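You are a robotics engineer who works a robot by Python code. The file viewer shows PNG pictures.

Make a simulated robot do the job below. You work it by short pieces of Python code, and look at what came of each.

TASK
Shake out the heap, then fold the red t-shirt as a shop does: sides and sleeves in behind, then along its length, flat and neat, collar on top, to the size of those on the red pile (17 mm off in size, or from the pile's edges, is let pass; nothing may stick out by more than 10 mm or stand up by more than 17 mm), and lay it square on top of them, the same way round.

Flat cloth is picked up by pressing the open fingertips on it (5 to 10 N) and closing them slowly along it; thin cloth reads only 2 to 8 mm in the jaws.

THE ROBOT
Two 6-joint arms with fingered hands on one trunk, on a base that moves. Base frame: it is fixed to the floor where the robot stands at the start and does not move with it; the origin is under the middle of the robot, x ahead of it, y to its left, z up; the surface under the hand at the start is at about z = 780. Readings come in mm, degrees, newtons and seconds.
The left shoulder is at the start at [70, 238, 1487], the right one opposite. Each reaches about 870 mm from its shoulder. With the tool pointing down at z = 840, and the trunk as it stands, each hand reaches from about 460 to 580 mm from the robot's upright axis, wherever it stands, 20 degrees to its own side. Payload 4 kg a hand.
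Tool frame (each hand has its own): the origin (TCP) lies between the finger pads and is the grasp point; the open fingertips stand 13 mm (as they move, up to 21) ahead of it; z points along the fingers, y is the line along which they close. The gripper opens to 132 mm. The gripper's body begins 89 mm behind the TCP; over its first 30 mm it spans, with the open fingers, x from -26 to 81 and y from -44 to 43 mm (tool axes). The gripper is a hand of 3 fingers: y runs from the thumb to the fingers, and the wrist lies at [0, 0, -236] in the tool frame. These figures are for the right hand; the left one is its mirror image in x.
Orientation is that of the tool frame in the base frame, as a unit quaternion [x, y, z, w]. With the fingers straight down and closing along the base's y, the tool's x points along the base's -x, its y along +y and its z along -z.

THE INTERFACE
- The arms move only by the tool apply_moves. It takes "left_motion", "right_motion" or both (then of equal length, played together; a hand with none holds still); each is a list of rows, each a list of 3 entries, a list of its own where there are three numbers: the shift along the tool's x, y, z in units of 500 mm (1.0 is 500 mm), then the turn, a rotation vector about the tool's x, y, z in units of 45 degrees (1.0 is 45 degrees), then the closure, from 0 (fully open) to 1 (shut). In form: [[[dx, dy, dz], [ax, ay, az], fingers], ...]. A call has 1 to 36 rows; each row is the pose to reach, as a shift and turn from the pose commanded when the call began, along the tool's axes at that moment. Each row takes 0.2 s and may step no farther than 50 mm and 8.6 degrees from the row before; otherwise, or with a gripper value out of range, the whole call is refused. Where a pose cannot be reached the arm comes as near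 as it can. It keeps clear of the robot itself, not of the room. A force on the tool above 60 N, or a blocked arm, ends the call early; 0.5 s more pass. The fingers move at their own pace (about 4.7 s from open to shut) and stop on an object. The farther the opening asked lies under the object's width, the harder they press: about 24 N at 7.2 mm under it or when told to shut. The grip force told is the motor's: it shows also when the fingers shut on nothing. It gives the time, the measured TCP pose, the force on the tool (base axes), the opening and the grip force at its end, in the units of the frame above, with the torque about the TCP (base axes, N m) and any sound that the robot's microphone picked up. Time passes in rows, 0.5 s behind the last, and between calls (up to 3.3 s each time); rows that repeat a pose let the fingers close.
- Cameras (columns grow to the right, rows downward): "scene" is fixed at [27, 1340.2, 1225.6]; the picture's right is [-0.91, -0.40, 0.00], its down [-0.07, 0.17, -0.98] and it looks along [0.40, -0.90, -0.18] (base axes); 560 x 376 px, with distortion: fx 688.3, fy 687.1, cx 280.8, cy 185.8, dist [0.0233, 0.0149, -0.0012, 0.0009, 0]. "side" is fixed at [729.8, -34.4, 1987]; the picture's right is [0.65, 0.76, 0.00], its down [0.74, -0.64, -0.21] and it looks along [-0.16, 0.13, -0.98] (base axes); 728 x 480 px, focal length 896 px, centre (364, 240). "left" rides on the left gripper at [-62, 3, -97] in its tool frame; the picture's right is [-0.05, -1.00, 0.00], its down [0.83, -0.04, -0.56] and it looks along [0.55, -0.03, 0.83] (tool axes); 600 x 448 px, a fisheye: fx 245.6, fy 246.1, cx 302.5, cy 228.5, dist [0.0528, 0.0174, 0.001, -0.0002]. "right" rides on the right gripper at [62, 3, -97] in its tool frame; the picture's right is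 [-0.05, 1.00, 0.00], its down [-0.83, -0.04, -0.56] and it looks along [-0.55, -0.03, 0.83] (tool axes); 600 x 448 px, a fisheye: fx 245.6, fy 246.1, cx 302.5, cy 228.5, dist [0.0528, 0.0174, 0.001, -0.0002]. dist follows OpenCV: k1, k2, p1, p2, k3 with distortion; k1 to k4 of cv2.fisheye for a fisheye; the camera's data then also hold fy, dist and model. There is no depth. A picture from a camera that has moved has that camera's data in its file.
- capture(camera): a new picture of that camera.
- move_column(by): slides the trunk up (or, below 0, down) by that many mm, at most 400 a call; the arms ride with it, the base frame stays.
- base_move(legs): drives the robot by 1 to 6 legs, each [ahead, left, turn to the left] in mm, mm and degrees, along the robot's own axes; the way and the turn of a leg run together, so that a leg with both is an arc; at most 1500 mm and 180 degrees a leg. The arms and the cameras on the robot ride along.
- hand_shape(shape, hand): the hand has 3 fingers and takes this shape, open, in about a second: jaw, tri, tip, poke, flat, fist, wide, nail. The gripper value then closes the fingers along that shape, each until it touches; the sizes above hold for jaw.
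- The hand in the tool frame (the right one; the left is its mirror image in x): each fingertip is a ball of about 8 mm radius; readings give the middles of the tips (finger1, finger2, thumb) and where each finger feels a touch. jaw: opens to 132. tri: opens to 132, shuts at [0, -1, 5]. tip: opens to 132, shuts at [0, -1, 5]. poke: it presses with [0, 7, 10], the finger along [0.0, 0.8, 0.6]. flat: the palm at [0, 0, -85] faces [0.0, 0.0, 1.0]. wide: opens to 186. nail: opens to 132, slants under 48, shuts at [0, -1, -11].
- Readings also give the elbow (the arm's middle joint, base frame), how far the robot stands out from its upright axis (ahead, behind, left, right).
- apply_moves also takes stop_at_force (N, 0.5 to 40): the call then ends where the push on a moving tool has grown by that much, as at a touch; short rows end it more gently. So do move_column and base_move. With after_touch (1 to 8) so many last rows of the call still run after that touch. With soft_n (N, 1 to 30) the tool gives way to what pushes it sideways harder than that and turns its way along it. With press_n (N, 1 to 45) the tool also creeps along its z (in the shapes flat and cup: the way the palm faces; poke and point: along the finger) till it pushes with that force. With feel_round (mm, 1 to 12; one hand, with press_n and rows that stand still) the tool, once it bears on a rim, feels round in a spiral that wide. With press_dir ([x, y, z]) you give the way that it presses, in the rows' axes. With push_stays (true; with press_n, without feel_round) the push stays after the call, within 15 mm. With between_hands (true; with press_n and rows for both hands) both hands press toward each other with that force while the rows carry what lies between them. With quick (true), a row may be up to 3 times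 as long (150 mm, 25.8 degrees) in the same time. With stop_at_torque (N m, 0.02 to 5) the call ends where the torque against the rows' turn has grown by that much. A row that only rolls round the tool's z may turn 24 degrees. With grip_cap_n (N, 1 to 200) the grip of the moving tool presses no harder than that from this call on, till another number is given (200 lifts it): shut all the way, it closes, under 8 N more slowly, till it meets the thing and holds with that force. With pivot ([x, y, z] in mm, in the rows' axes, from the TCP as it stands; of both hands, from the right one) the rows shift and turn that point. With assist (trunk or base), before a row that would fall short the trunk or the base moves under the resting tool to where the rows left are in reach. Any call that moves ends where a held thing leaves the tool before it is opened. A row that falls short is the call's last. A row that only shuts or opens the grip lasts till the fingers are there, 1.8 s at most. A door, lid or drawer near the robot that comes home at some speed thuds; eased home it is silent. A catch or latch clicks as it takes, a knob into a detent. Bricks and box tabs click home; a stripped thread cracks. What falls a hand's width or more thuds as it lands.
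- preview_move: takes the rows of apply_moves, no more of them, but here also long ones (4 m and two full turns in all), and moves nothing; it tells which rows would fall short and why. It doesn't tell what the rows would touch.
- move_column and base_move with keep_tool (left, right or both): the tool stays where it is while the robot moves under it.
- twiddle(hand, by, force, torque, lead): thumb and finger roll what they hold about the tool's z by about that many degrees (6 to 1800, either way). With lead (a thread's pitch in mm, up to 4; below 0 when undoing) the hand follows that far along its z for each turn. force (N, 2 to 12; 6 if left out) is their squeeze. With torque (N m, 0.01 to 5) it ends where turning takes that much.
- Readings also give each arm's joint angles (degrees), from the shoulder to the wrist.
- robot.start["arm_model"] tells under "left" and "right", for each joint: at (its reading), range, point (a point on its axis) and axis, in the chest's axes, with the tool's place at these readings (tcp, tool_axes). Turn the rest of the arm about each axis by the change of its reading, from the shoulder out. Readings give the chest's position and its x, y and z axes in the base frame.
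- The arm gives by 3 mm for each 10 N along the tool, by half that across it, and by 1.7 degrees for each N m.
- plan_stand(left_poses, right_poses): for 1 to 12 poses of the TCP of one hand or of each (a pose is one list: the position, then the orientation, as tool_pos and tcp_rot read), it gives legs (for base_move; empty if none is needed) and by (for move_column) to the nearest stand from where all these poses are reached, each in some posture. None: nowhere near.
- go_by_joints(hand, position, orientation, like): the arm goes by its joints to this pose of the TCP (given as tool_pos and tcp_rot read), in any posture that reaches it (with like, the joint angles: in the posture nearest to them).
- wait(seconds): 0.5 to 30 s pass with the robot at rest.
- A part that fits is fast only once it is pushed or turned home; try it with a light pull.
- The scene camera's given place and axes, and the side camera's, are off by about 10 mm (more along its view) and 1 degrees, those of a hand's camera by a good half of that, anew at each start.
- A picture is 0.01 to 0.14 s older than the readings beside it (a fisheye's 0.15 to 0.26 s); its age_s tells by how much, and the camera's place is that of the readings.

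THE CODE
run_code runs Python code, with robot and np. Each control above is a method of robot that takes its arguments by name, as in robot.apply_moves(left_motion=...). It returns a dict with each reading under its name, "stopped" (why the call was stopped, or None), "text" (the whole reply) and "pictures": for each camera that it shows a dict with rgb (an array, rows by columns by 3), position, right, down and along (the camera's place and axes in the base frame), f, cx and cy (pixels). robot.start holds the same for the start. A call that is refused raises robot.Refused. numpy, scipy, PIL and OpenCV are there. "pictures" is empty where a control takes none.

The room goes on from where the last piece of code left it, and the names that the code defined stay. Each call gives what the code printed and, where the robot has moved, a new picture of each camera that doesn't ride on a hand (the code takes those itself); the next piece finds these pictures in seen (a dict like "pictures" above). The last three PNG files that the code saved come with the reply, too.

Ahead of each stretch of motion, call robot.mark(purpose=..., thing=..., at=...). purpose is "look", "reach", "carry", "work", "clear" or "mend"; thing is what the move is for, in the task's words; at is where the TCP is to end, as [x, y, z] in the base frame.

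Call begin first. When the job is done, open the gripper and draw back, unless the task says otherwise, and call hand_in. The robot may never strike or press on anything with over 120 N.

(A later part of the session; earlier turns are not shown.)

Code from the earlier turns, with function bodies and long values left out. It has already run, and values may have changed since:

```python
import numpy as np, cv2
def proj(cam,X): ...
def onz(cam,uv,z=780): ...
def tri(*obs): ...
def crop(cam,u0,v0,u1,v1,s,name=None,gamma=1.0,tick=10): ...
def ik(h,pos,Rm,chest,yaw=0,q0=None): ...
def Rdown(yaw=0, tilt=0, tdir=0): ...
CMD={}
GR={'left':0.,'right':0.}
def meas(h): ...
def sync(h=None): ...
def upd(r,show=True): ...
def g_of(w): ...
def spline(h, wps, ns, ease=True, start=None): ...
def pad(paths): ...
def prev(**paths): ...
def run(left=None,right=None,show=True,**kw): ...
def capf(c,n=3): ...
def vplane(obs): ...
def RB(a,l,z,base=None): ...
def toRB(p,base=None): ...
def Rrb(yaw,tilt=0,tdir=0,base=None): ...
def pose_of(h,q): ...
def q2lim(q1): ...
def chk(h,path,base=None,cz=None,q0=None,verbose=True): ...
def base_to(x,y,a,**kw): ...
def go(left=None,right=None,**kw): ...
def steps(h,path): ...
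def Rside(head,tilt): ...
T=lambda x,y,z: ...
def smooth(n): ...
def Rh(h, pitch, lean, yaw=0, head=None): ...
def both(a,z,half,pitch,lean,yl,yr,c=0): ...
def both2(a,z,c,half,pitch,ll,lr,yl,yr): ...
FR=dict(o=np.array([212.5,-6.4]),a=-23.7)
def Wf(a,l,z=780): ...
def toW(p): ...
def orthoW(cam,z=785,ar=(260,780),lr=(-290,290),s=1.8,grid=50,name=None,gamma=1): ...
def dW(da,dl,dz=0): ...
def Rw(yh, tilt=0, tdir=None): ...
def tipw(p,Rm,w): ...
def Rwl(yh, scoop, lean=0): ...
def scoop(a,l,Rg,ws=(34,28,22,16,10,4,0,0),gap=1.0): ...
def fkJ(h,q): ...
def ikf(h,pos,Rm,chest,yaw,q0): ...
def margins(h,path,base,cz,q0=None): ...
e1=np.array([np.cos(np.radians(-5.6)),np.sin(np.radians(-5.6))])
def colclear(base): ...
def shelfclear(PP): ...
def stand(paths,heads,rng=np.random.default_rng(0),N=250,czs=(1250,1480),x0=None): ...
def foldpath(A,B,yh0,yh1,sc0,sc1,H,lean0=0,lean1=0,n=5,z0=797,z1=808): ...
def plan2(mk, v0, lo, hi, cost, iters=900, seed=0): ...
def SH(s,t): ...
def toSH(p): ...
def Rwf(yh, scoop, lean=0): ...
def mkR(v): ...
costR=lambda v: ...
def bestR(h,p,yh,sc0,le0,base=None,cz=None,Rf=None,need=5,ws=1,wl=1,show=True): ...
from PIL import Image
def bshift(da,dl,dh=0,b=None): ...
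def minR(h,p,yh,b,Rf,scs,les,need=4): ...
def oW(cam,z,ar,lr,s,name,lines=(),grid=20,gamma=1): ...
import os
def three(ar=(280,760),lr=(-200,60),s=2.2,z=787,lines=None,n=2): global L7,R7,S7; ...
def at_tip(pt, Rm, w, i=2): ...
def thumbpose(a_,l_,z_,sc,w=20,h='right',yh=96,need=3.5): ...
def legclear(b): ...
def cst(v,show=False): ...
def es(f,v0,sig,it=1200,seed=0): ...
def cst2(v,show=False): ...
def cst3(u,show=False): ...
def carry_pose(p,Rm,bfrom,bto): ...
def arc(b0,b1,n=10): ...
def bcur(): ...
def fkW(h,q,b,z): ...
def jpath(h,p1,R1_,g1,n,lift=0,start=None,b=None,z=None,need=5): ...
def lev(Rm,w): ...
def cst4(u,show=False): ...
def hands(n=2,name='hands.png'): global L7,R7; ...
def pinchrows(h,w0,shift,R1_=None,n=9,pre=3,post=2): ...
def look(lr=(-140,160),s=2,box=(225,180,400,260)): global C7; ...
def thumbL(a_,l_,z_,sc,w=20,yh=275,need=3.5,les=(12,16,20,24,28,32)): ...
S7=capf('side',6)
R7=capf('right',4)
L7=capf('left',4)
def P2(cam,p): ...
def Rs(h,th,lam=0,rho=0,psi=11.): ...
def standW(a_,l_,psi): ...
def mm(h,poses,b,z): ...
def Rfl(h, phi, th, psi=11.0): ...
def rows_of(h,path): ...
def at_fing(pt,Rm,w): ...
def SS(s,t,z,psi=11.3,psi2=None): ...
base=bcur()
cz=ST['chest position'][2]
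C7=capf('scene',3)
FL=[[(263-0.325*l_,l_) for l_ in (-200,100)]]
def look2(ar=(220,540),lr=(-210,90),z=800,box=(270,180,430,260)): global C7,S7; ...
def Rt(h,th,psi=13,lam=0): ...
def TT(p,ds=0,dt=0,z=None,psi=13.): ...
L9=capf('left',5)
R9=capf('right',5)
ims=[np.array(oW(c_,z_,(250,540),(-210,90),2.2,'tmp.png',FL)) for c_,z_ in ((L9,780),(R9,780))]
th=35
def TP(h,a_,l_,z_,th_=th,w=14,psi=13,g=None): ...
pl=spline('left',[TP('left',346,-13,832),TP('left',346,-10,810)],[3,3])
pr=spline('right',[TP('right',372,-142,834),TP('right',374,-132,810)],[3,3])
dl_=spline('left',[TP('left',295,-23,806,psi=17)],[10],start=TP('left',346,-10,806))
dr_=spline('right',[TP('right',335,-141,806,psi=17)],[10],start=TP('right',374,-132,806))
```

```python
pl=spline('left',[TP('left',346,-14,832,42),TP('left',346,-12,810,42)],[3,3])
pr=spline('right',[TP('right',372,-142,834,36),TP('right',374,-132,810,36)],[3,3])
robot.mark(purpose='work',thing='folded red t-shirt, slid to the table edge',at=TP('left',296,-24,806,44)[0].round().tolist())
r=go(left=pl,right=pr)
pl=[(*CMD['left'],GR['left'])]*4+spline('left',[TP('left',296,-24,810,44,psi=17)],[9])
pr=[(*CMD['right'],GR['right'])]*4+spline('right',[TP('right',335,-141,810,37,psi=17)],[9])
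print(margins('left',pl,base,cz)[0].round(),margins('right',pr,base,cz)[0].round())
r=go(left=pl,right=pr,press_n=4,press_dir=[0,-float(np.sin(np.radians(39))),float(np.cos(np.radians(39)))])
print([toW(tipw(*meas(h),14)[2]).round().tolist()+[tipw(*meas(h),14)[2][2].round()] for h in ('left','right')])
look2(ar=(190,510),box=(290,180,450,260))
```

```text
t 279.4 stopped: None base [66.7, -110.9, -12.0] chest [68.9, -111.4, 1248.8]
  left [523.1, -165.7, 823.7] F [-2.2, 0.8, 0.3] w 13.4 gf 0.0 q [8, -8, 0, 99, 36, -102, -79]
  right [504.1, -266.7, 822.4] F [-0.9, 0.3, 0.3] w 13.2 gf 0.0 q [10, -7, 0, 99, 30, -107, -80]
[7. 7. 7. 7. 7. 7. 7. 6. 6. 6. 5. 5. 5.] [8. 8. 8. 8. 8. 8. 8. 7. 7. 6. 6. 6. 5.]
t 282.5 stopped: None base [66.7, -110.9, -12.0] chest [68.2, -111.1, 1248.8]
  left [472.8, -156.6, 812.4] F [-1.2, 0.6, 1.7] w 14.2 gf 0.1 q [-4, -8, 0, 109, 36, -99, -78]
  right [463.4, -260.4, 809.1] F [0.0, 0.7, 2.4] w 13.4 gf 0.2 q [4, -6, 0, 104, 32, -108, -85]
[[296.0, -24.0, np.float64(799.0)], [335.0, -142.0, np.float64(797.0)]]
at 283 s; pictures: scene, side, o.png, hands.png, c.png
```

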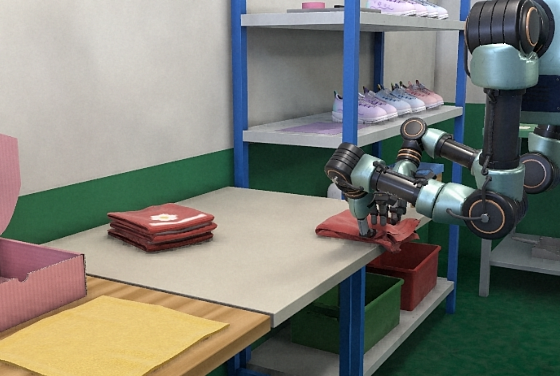

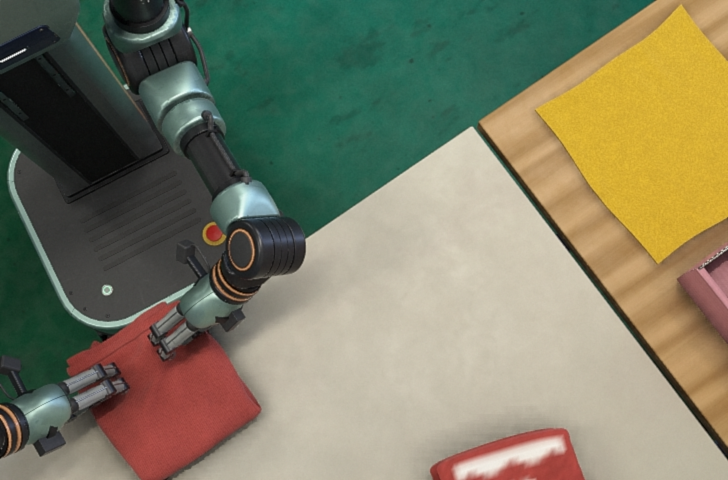

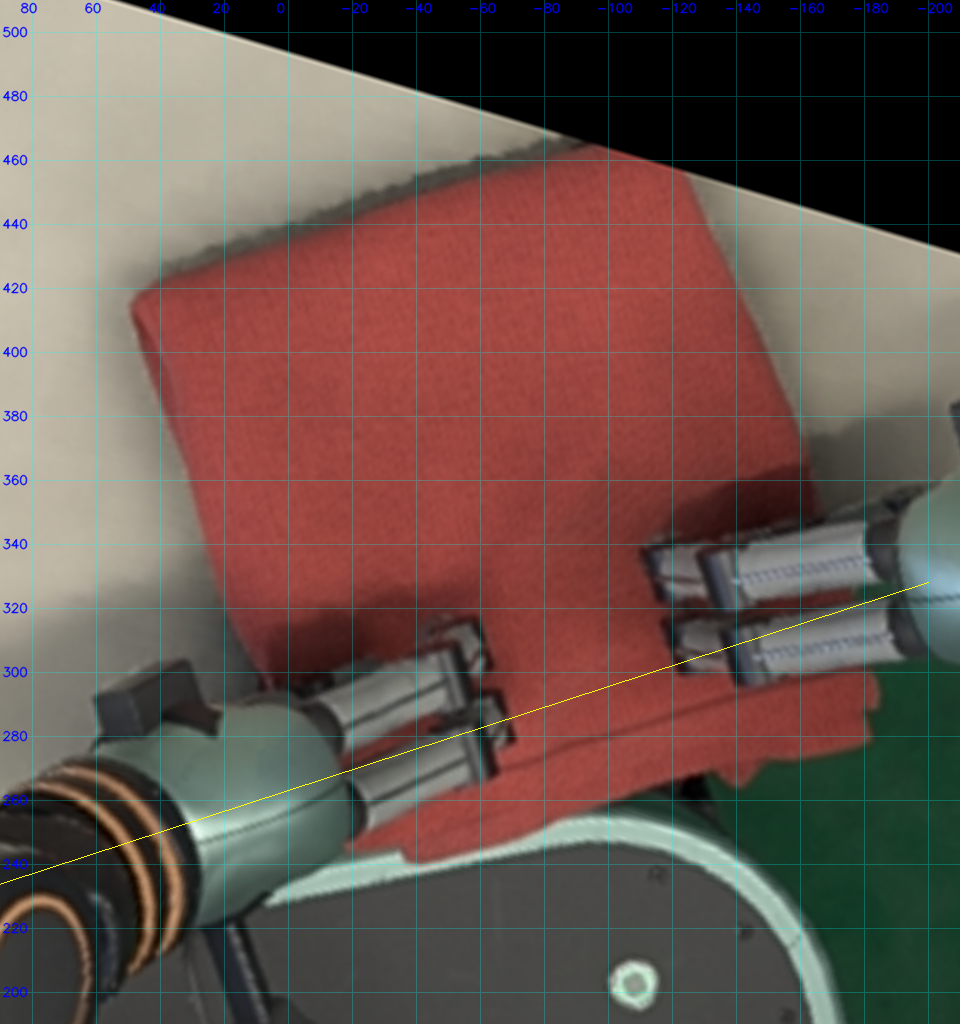

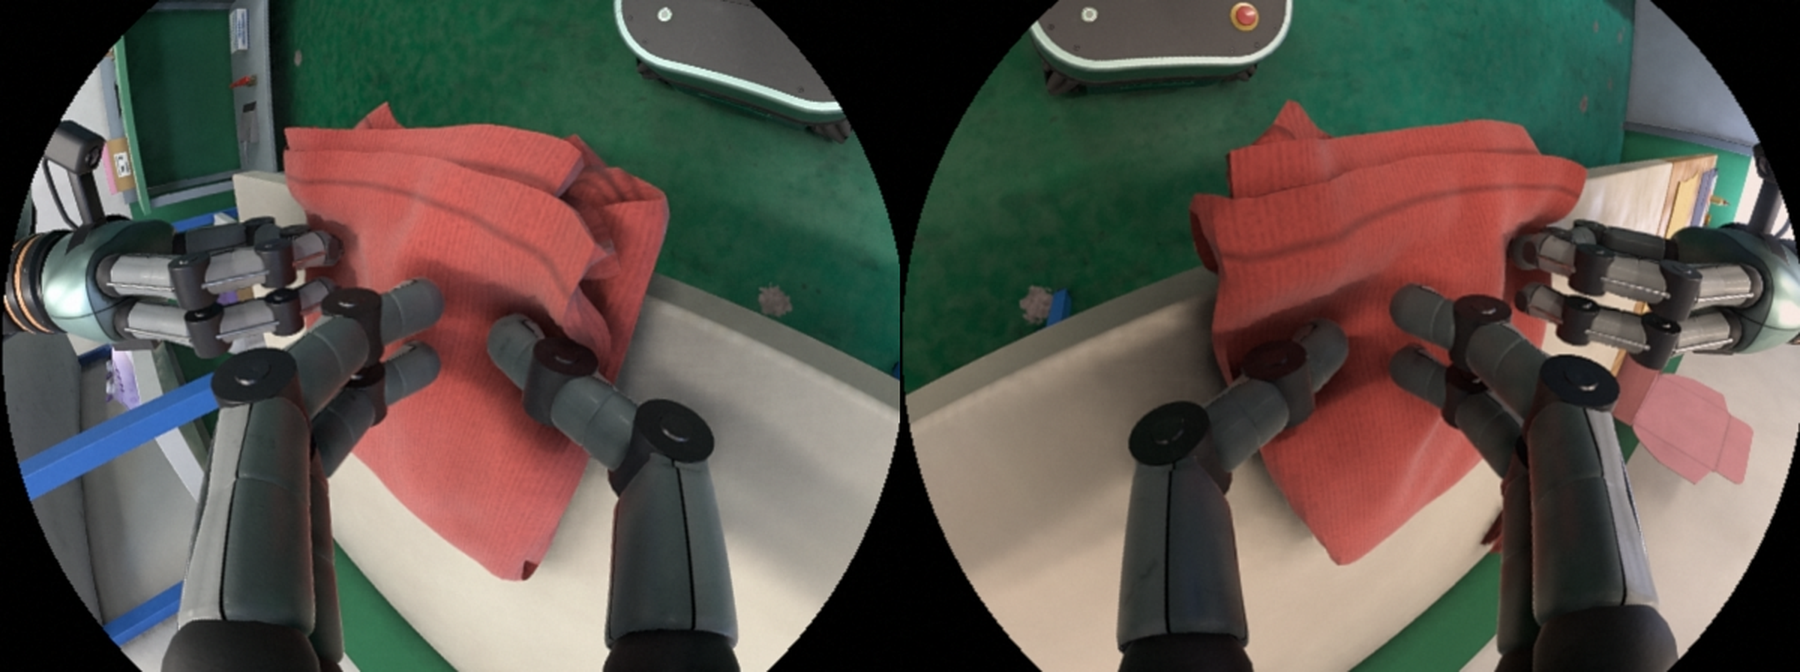

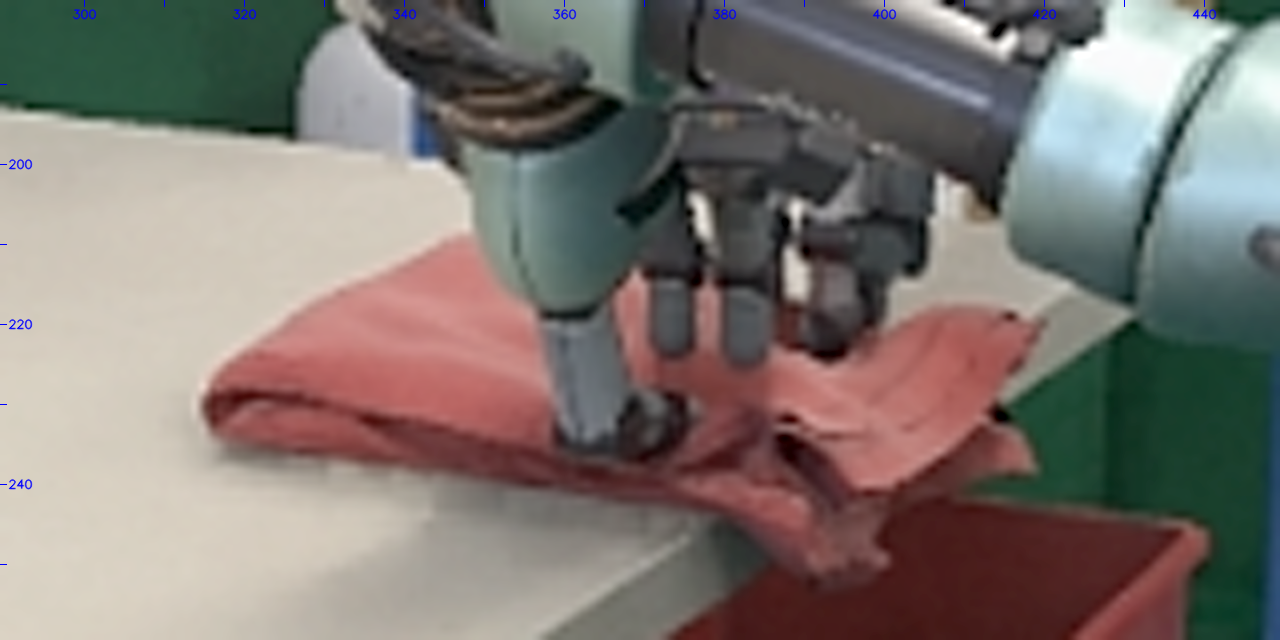

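```python
def Rt2(h,th,lam=0,psi=19): return Rs(h,th,lam,180,psi)
EN=np.radians(18.0)
def EG(d,l_,z):  # point d mm in front of the table's front edge, at work l
    return Wf(265-0.325*l_-d/np.cos(EN),l_,z)
GL=EG(18,-33,794); GRt=EG(18,-156,794); print(toW(GL),toW(GRt))
P={}
for h,sg,G_,th_ in (('left',1,GL,70),('right',-1,GRt,76)):
    p0,R0_=CMD[h]; p1=TT(p0,-11,0,None,19)
    a=spline(h,[(p1,R0_,GR[h])],[3])
    b=spline(h,[(TT(p1,0,sg*6,838,19),Rt2(h,46,2),g_of(24)),(TT(G_,8,sg*52,838,19),Rt2(h,56,6),g_of(48)),(TT(G_,-4,sg*58,799,19),Rt2(h,th_,9),g_of(70))],[3,5,5],start=a[-1])
    P[h]=a+b
    m,PP,Q=margins(h,P[h],base,cz); print(h,m.round(),Q[-1].round(),PP[-1,4].round())
    print(margins(h,[(TT(G_,0,0,797),Rt2(h,th_,8),1),(G_,Rt2(h,th_,8),1)],base,cz)[0].round())
    print([(toW(tipw(p[0],p[1],132*(1-p[2]))[2]).round().tolist(),round(tipw(p[0],p[1],132*(1-p[2]))[2][2])) for p in P[h][3:]])
prev(**P)
```

```text
[256.79867996 -33.        ] [ 296.77367996 -156.        ]
left [ 4.  3.  3.  3.  3.  6. 13. 23. 25. 25. 25. 27. 30. 35. 38. 39.] [-22.  17.   0. 104.  88. -68. -94.] [416. 140. 879.]
[40. 41.]
[([285.0, -27.0], 801), ([285.0, -25.0], 810), ([283.0, -21.0], 819), ([280.0, -15.0], 818), ([272.0, -2.0], 816), ([259.0, 15.0], 814), ([248.0, 28.0], 811), ([242.0, 33.0], 808), ([238.0, 34.0], 801), ([235.0, 34.0], 790), ([233.0, 33.0], 775), ([231.0, 32.0], 762), ([231.0, 32.0], 756)]
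right [ 7.  7.  7.  7.  7.  8. 11. 14. 17. 21. 24. 26. 28. 28. 28. 27.] [  -5.   19.    0.   83.   96.  -88. -103.] [ 357. -549.  856.]
[27. 27.]
[([325.0, -147.0], 799), ([326.0, -148.0], 809), ([327.0, -151.0], 819), ([328.0, -157.0], 818), ([329.0, -172.0], 816), ([329.0, -192.0], 814), ([328.0, -210.0], 811), ([326.0, -217.0], 808), ([323.0, -219.0], 801), ([320.0, -220.0], 789), ([317.0, -220.0], 774), ([315.0, -219.0], 761), ([315.0, -219.0], 755)]
left 16 max step (20.1, 3.4)
right 16 max step (19.6, 4.8)
every row is in reach
left fingertips at the last pose, as now bent (base frame): [[423.0, -93.0, 810.0], [447.0, -91.0, 811.0], [436.0, -81.0, 781.0]]
right fingertips at the last pose, as now bent (base frame): [[403.0, -315.0, 811.0], [427.0, -320.0, 812.0], [414.0, -326.0, 783.0]]
at 283 s; pictures: scene, side
```

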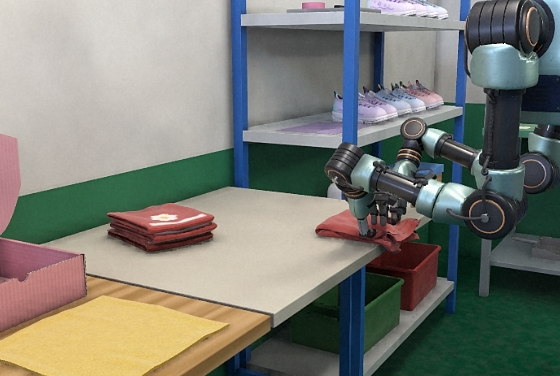

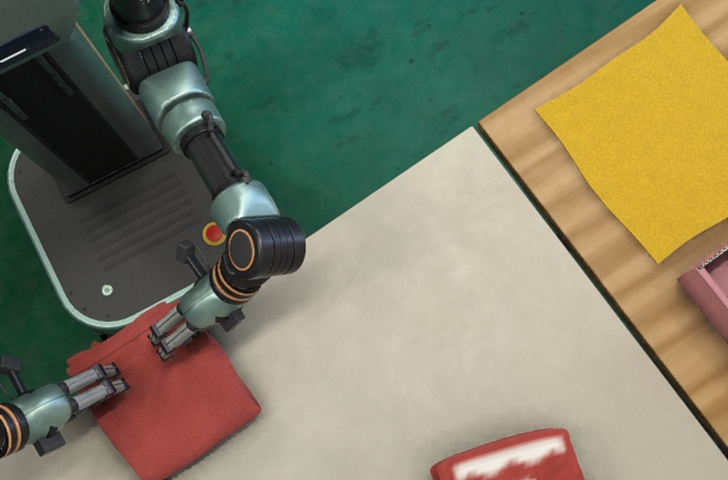

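```python
import inspect
print(base, cz, CMD, GR)
for h in P:
    if h in('left','right'):
        print(h)
        for r in P[h]:
            print(np.round(toW(r[0]),1), np.round(r[2],2))
```

```text
[  67.9 -111.3  -12. ] 1248.8 {'left': (array([ 472.8, -156.6,  812.4]), array([[ 0.99340842, -0.08185733, -0.08024397],
       [-0.11462108, -0.71737462, -0.68719405],
       [-0.00131311,  0.69186201, -0.72202856]])), 'right': (array([ 463.4, -260.4,  809.1]), array([[-0.99292942,  0.09340523,  0.07325728],
       [ 0.11868015,  0.79405739,  0.59614418],
       [-0.0024875 ,  0.60062327, -0.79952829]]))} {'left': np.float64(0.8939393939393939), 'right': np.float64(0.8939393939393939)}
left
[296.1 -33.8] 0.89
[290.9 -35.6] 0.89
[288.3 -36.5] 0.89
[288.4 -36.4] 0.87
[288.2 -35.3] 0.84
[287.2 -32.6] 0.82
[284.7 -28. ] 0.78
[276.  -15.4] 0.75
[263.9   0.7] 0.71
[252.7  14.1] 0.67
[246.5  19.1] 0.64
[242.7  20.3] 0.6
[239.3  20.9] 0.57
[236.5  21.1] 0.54
[234.7  20.7] 0.5
[234.1  20.5] 0.47
right
[ 329.2 -132.6] 0.89
[ 324.  -134.4] 0.89
[ 321.4 -135.3] 0.89
[ 321.5 -135.4] 0.87
[ 321.8 -136.4] 0.84
[ 322.8 -139.1] 0.82
[ 323.9 -144.2] 0.78
[ 324.5 -159. ] 0.75
[ 324.3 -178.7] 0.71
[ 323.  -195.8] 0.67
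[ 320.6 -203.4] 0.64
[ 317.9 -206.6] 0.6
[ 315.4 -209.3] 0.57
[ 313.4 -211.1] 0.54
[ 312.2 -212. ] 0.5
[ 311.9 -212.1] 0.47
at 283 s; pictures: none, as the robot has not moved
```

```python
look2()
for h in ('left','right'):
    print(h)
    for r in P[h]:
        w=132*(1-r[2]); t=tipw(r[0],r[1],w)
        print(np.round(toW(r[0]),0), round(r[0][2]), 'thumb',np.round(toW(t[2]),0),round(t[2][2]),'u',round(t[2][:2]@e1), round(w))
```

```text
left
[296. -34.] 812 thumb [293. -25.] 799 u 483 14
[291. -36.] 812 thumb [288. -27.] 799 u 478 14
[288. -36.] 812 thumb [286. -28.] 799 u 475 14
[288. -36.] 816 thumb [285. -27.] 801 u 475 17
[288. -35.] 826 thumb [285. -25.] 810 u 475 21
[287. -33.] 836 thumb [283. -21.] 819 u 475 24
[285. -28.] 838 thumb [280. -15.] 818 u 474 29
[276. -15.] 838 thumb [272.  -2.] 816 u 470 34
[264.   1.] 838 thumb [259.  15.] 814 u 463 38
[253.  14.] 838 thumb [248.  28.] 811 u 457 43
[247.  19.] 838 thumb [242.  33.] 808 u 452 48
[243.  20.] 834 thumb [238.  34.] 801 u 449 52
[239.  21.] 825 thumb [235.  34.] 790 u 446 57
[236.  21.] 813 thumb [233.  33.] 775 u 444 61
[235.  21.] 802 thumb [231.  32.] 762 u 442 66
[234.  21.] 799 thumb [231.  32.] 756 u 441 70
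right
[ 329. -133.] 809 thumb [ 332. -143.] 797 u 484 14
[ 324. -134.] 809 thumb [ 327. -145.] 797 u 478 14
[ 321. -135.] 809 thumb [ 325. -145.] 797 u 475 14
[ 321. -135.] 813 thumb [ 325. -147.] 799 u 475 17
[ 322. -136.] 825 thumb [ 326. -148.] 809 u 476 21
[ 323. -139.] 836 thumb [ 327. -151.] 819 u 476 24
[ 324. -144.] 838 thumb [ 328. -157.] 818 u 476 29
[ 324. -159.] 838 thumb [ 329. -172.] 816 u 472 34
[ 324. -179.] 838 thumb [ 329. -192.] 814 u 465 38
[ 323. -196.] 838 thumb [ 328. -210.] 811 u 459 43
[ 321. -203.] 838 thumb [ 326. -217.] 808 u 454 48
[ 318. -207.] 834 thumb [ 323. -219.] 801 u 451 52
[ 315. -209.] 825 thumb [ 320. -220.] 789 u 447 57
[ 313. -211.] 813 thumb [ 317. -220.] 774 u 445 61
[ 312. -212.] 802 thumb [ 315. -219.] 761 u 444 66
[ 312. -212.] 799 thumb [ 315. -219.] 755 u 443 70
at 283 s; pictures: o.png, hands.png, c.png
```

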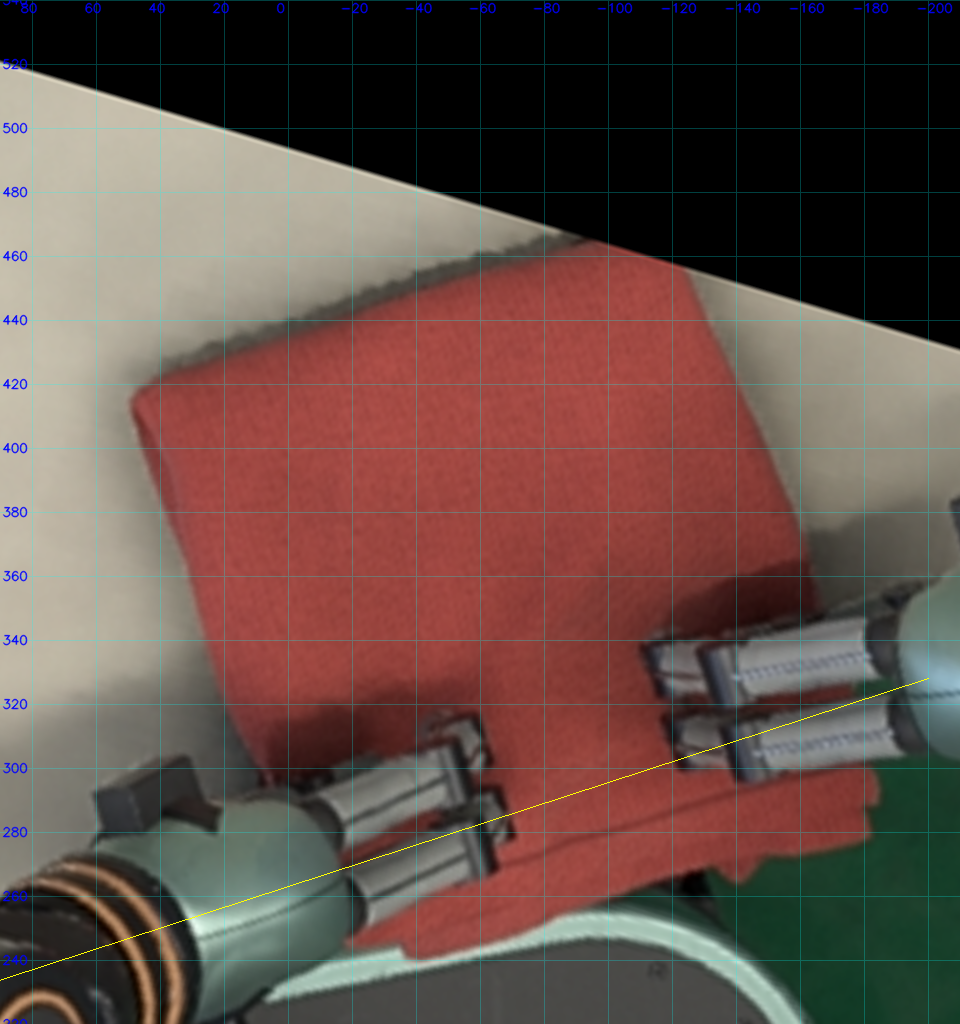

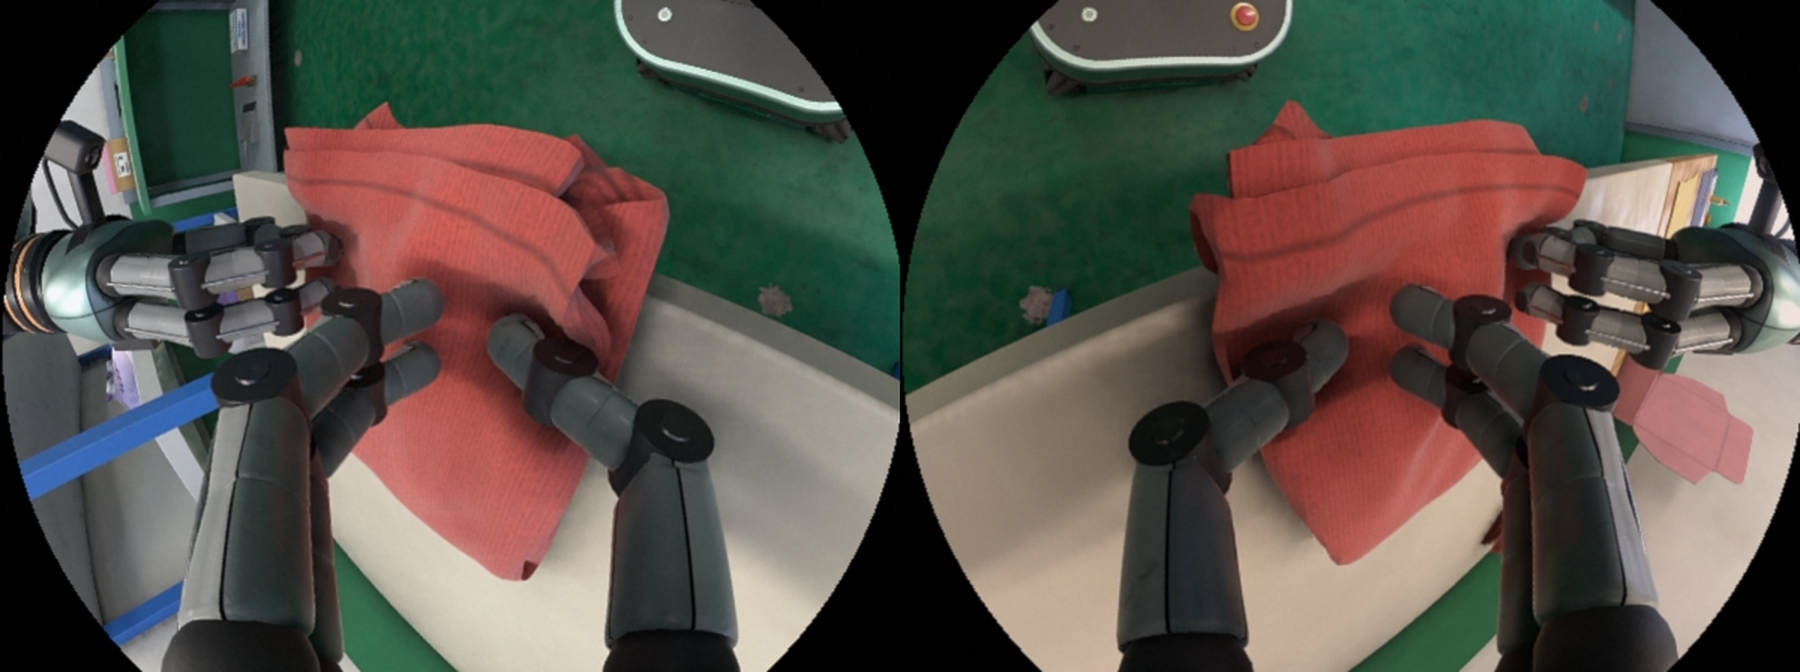

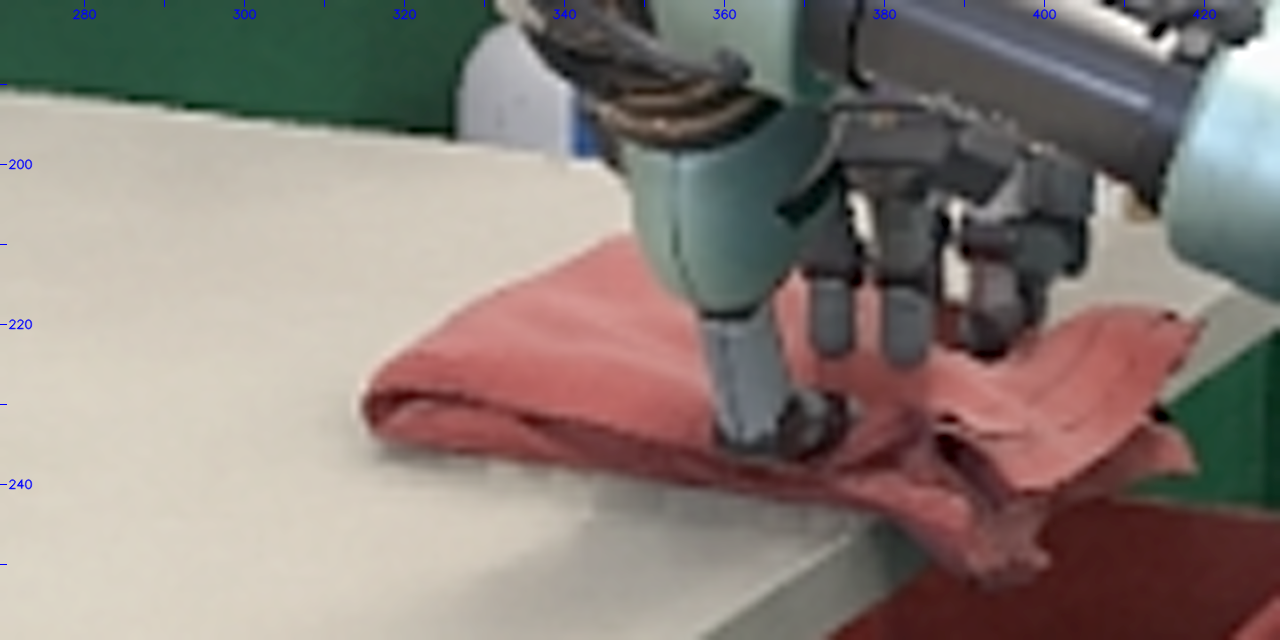

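```python
add=[0,0,0,0,2,6,10,12,13,13,11,8,4,1,0,0]
P2={h:[(r[0]+[0,0,d],r[1],r[2]) for r,d in zip(P[h],add)] for h in ('left','right')}
prev(**P2)
for h in P2: print(h,margins(h,P2[h],bcur(),cz)[0].round(0))
robot.mark(purpose='reach',thing='red t-shirt, collar-end corners',at=[float(v) for v in P2['right'][-1][0]])
r=go(**P2)
look2()
```

```text
left 16 max step (20.1, 3.4)
right 16 max step (19.7, 4.8)
every row is in reach
left fingertips at the last pose, as now bent (base frame): [[423.0, -93.0, 810.0], [447.0, -91.0, 811.0], [436.0, -81.0, 781.0]]
right fingertips at the last pose, as now bent (base frame): [[403.0, -315.0, 811.0], [427.0, -320.0, 812.0], [414.0, -326.0, 783.0]]
left [ 4.  3.  3.  3.  3.  5. 12. 21. 23. 23. 24. 26. 30. 34. 38. 39.]
right [ 7.  7.  7.  7.  7.  7.  9. 13. 17. 20. 24. 26. 28. 28. 28. 27.]
t 286.6 stopped: None base [66.7, -110.9, -12.0] chest [67.6, -111.3, 1248.8]
  left [435.1, -82.1, 798.3] F [-2.2, 0.7, -0.7] w 69.4 gf 0.0 q [-22, 17, 0, 104, 88, -68, -95]
  right [412.8, -326.1, 798.8] F [-1.4, 0.1, 0.8] w 69.6 gf 0.1 q [-6, 20, 0, 84, 97, -87, -103]
at 287 s; pictures: scene, side, o.png, hands.png, c.png
```

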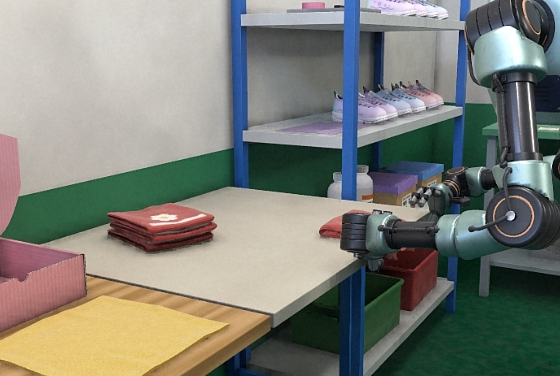

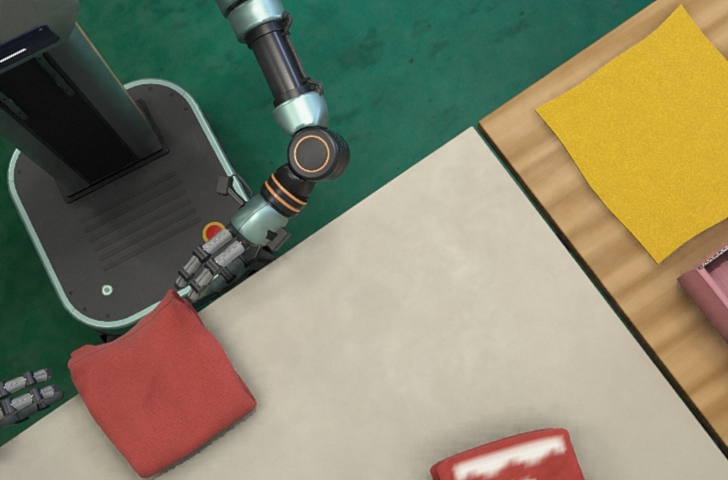

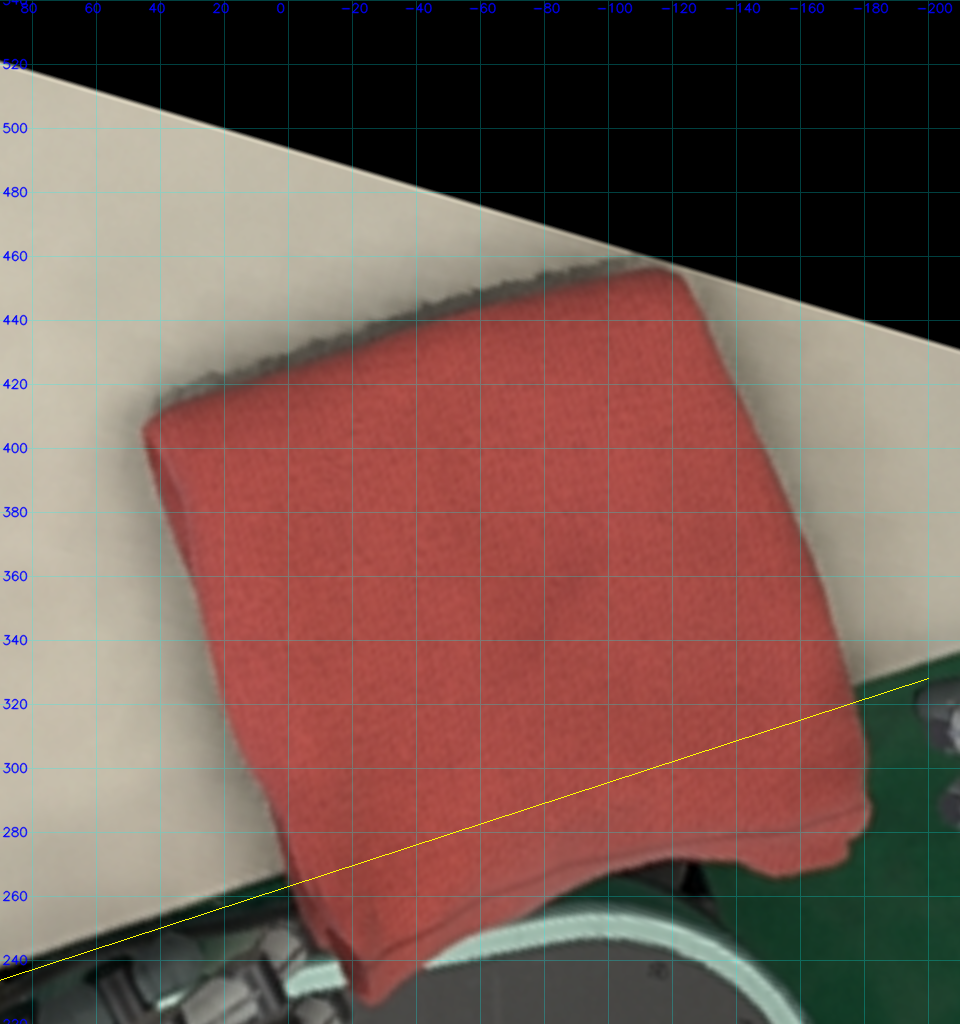

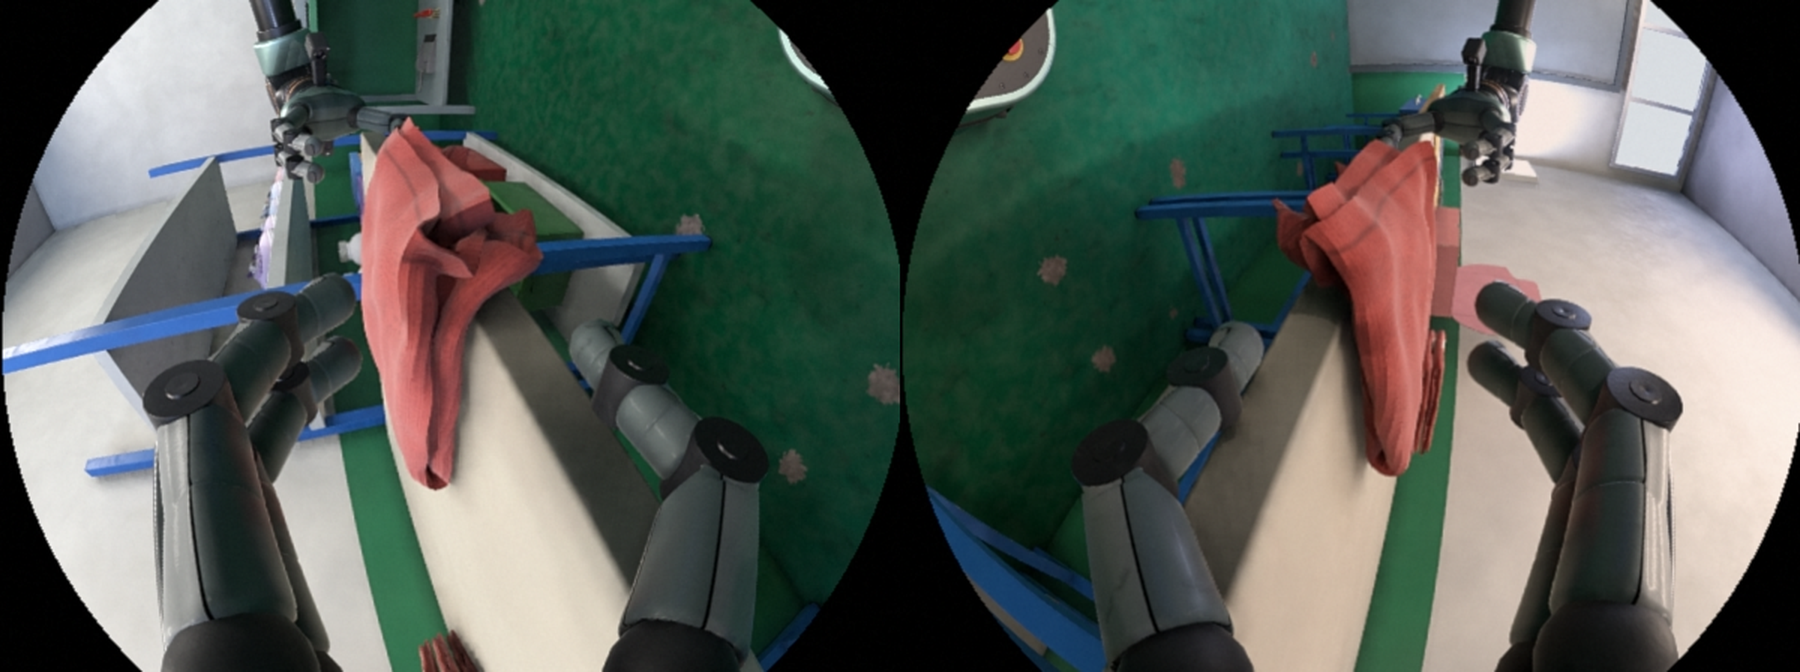

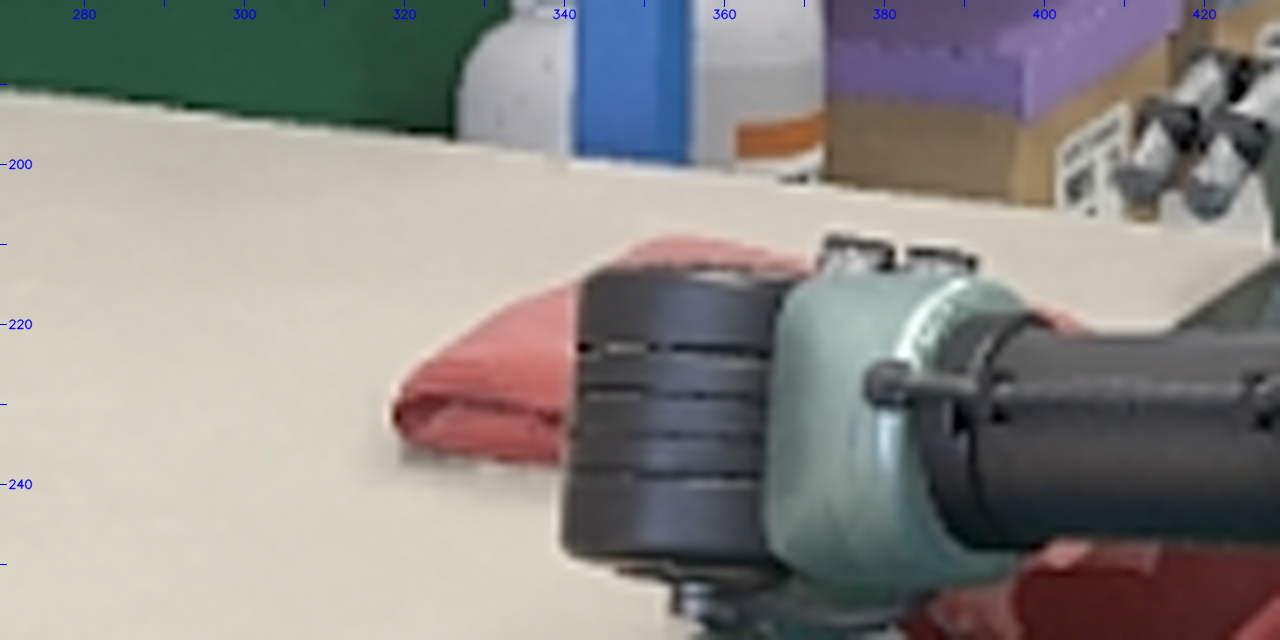

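```python
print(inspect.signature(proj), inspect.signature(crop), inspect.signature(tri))
import cv2
from PIL import Image
def overlay(cam,pts,box,s,name,gamma=0.8,lines=[]):
    u0,v0,u1,v1=box
    im=cam['rgb'][v0:v1,u0:u1]; im=cv2.resize(im,None,fx=s,fy=s,interpolation=cv2.INTER_CUBIC)
    im=(255*(im/255.)**gamma).astype(np.uint8).copy()
    for p,col,rad in pts:
        uv=np.array(proj(cam,np.array([p]))).reshape(-1)[:2]
        d=np.linalg.norm(np.array(p)-cam['position'])
        cv2.circle(im,(int((uv[0]-u0+.5)*s),int((uv[1]-v0+.5)*s)),max(2,int(rad/d*cam['f']*s)),col,1)
    for Ls,col in lines:
        uv=np.array(proj(cam,np.array(Ls))).reshape(-1,2)
        cv2.polylines(im,[((uv-[u0,v0]+.5)*s).astype(np.int32)],False,col,1)
    for u in range((u0//20+1)*20,u1,20): cv2.putText(im,str(u),(int((u-u0)*s)-10,12),0,.4,(255,255,0),1)
    for v in range((v0//20+1)*20,v1,20): cv2.putText(im,str(v),(0,int((v-v0)*s)+4),0,.4,(255,255,0),1)
    Image.fromarray(im).save(name)
print(GL,GRt)
for h,cam,G,th,box in(('left',L7,GL,70,(180,60,460,340)),('right',R7,GRt,76,(160,60,440,340))):
    Rm=Rt2(h,th,8)
    t=tipw(G,Rm,70); t0=tipw(G,Rm,6)
    pts=[(p,(0,255,0),8) for p in t]+[(p,(0,255,255),8) for p in t0]
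    edge=[Wf(265-.325*l,l,780) for l in np.linspace(60,-220,20)]
    overlay(cam,pts,box,3.6,h+'.png',lines=[(edge,(255,255,0))])
```

```text
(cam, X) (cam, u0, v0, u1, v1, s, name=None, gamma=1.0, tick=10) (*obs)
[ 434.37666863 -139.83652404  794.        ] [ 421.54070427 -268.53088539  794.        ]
at 287 s; pictures: left.png, right.png
```

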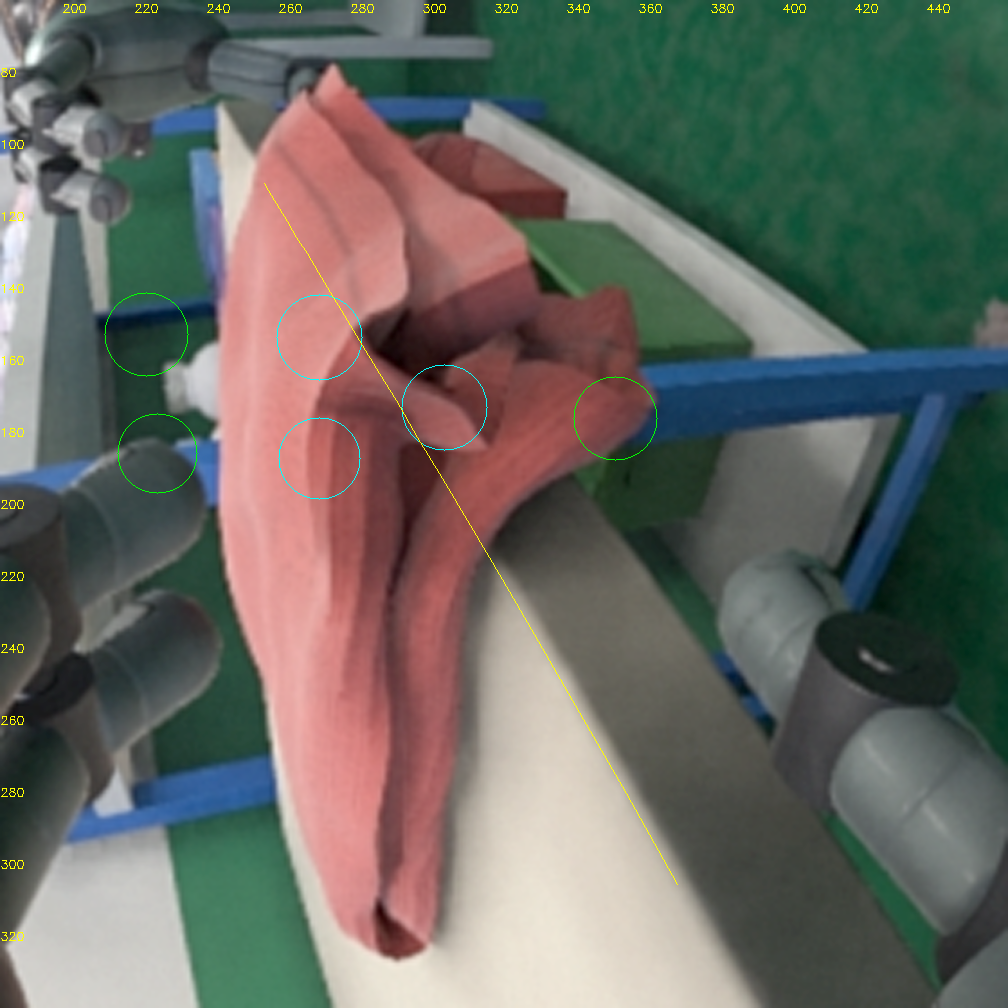

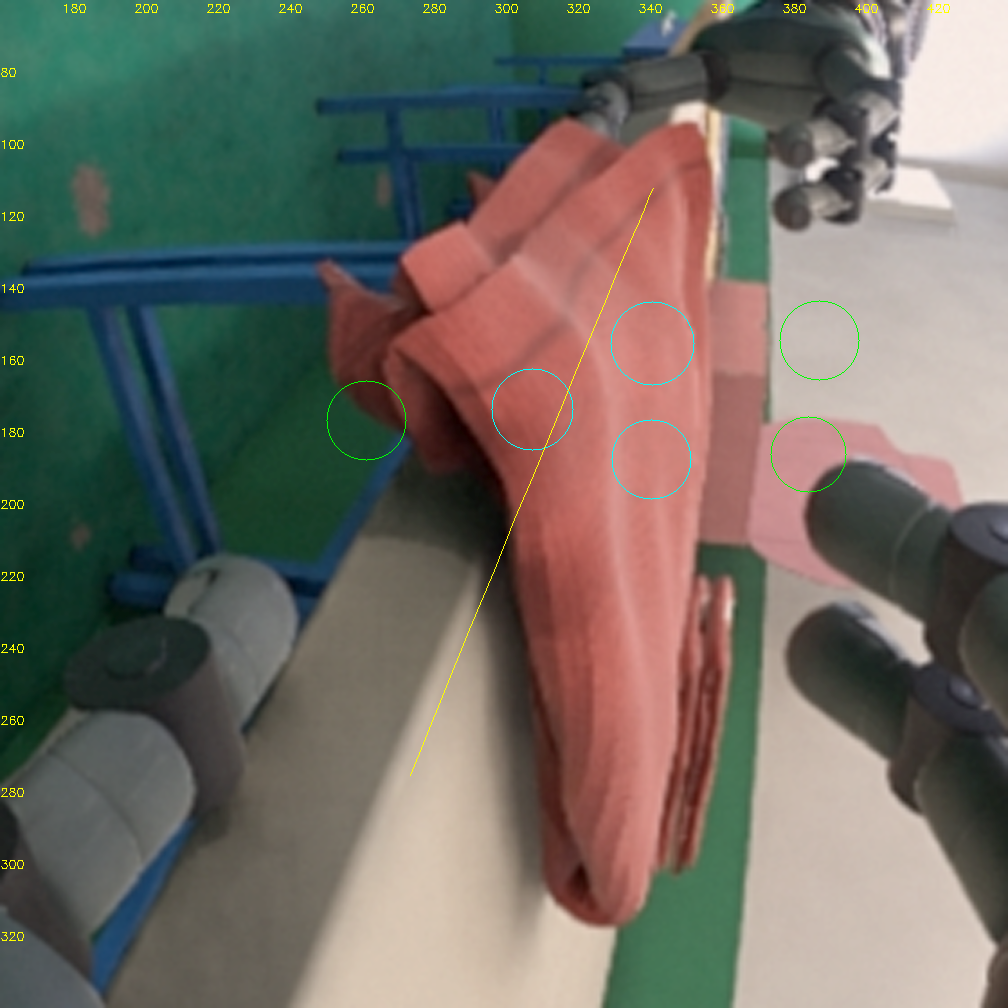

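```python
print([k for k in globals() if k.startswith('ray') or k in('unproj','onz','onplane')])
def rayof(cam,uv):
    p=onz(cam,uv,cam['position'][2]-100); d=p-cam['position']
    # onz may intersect behind the camera: pick the sign along the view
    d=d/np.linalg.norm(d)
    if d@np.array(cam['along'])<0: d=-d
    return d
psi=19
esv=dW(np.cos(np.radians(psi)),np.sin(np.radians(psi))) if False else np.array([np.cos(np.radians(psi+FR['a'])),np.sin(np.radians(psi+FR['a'])),0])
etv=np.array([-esv[1],esv[0],0])
O=Wf(265,0,0)
def stz(p): d=np.array(p)-O; return np.array([d@esv,d@etv,p[2]])
def ont(cam,uv,t):
    d=rayof(cam,uv); c=np.array(cam['position']); k=(t-(c-O)@etv)/(d@etv); return stz(c+k*d)
print('GL',stz(GL),'GR',stz(GRt),'cams',stz(L7['position']),stz(R7['position']))
for nm,uv in dict(edge=(318,212),edge2=(350,270),shoulder=(362,172),mid=(340,194),neck=(355,142),hemtop=(268,168),hemtop2=(280,153),flap=(314,184),flap2=(323,154),top=(242,200),fold=(290,326)).items():
    print('L',nm,[ont(L7,uv,t).round(0) for t in (0,-10,-20)])
for nm,uv in dict(edge=(299,205),edge2=(280,250),sh=(283,191),sh2=(255,163),neck=(249,133),hem=(267,160),hem2=(270,133),top=(356,200),fold=(325,317)).items():
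    print('R',nm,[ont(R7,uv,t).round(0) for t in (-185,-175,-165,-150,-130)])
for a_,l_ in [(227,-25),(265,-3),(287,-182),(322,-177),(270,-175),(266,-152),(407,45),(457,-121)]:
    print((a_,l_),stz(Wf(a_,l_,800)).round(0))
```

```text
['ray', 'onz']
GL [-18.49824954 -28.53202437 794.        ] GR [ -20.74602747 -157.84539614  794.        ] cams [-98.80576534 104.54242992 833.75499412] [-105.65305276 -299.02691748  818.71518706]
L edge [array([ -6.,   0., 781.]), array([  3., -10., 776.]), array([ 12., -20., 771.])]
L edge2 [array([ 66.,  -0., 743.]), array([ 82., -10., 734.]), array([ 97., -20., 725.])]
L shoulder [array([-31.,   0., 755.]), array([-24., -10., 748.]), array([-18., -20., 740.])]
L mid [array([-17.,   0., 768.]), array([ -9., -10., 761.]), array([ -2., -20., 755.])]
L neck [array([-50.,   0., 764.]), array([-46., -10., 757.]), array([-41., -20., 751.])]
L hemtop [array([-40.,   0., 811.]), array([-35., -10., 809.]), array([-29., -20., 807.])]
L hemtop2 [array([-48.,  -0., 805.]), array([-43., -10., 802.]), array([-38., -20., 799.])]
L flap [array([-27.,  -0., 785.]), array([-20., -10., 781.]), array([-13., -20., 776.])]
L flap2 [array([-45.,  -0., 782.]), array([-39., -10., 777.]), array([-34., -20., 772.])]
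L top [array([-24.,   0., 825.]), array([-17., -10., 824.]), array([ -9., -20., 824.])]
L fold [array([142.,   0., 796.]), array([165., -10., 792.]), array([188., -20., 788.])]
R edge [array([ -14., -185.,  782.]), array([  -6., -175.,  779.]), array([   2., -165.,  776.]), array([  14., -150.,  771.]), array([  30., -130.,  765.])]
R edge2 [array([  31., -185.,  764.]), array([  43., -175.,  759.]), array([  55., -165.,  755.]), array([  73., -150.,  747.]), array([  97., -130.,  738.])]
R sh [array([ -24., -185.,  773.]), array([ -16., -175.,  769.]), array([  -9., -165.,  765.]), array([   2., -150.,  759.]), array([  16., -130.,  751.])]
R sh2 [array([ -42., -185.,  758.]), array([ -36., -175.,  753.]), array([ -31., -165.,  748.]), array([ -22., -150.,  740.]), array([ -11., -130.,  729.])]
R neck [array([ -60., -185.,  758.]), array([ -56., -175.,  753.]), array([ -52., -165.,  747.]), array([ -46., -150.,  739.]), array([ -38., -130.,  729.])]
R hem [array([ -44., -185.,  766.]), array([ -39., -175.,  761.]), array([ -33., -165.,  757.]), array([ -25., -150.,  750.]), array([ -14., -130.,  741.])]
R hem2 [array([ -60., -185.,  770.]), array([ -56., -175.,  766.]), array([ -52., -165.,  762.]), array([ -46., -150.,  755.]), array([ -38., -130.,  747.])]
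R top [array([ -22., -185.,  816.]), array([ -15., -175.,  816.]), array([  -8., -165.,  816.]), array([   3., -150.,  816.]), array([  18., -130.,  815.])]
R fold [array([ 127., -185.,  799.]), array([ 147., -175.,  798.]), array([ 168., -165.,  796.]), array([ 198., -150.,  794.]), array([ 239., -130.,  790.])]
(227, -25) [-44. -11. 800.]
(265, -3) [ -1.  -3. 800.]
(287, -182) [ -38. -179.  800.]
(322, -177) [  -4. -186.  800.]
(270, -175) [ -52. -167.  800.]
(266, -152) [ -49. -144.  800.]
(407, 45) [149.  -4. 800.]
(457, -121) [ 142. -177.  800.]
at 287 s; pictures: none, as the robot has not moved
```

```python
oW(S7,805,(150,330),(-60,260),3.2,'o.png',FL)
crop(L7,360,340,600,448,5,'a.png',gamma=0.8)
crop(C7,20,150,260,290,5,'c.png',gamma=0.9)
for h in ('left','right'): print(h,stz(CMD[h][0]).round(1))
```

```text
left [-22.5  29.5 799. ]
right [ -24.7 -215.8  799. ]
at 287 s; pictures: o.png, a.png, c.png
```

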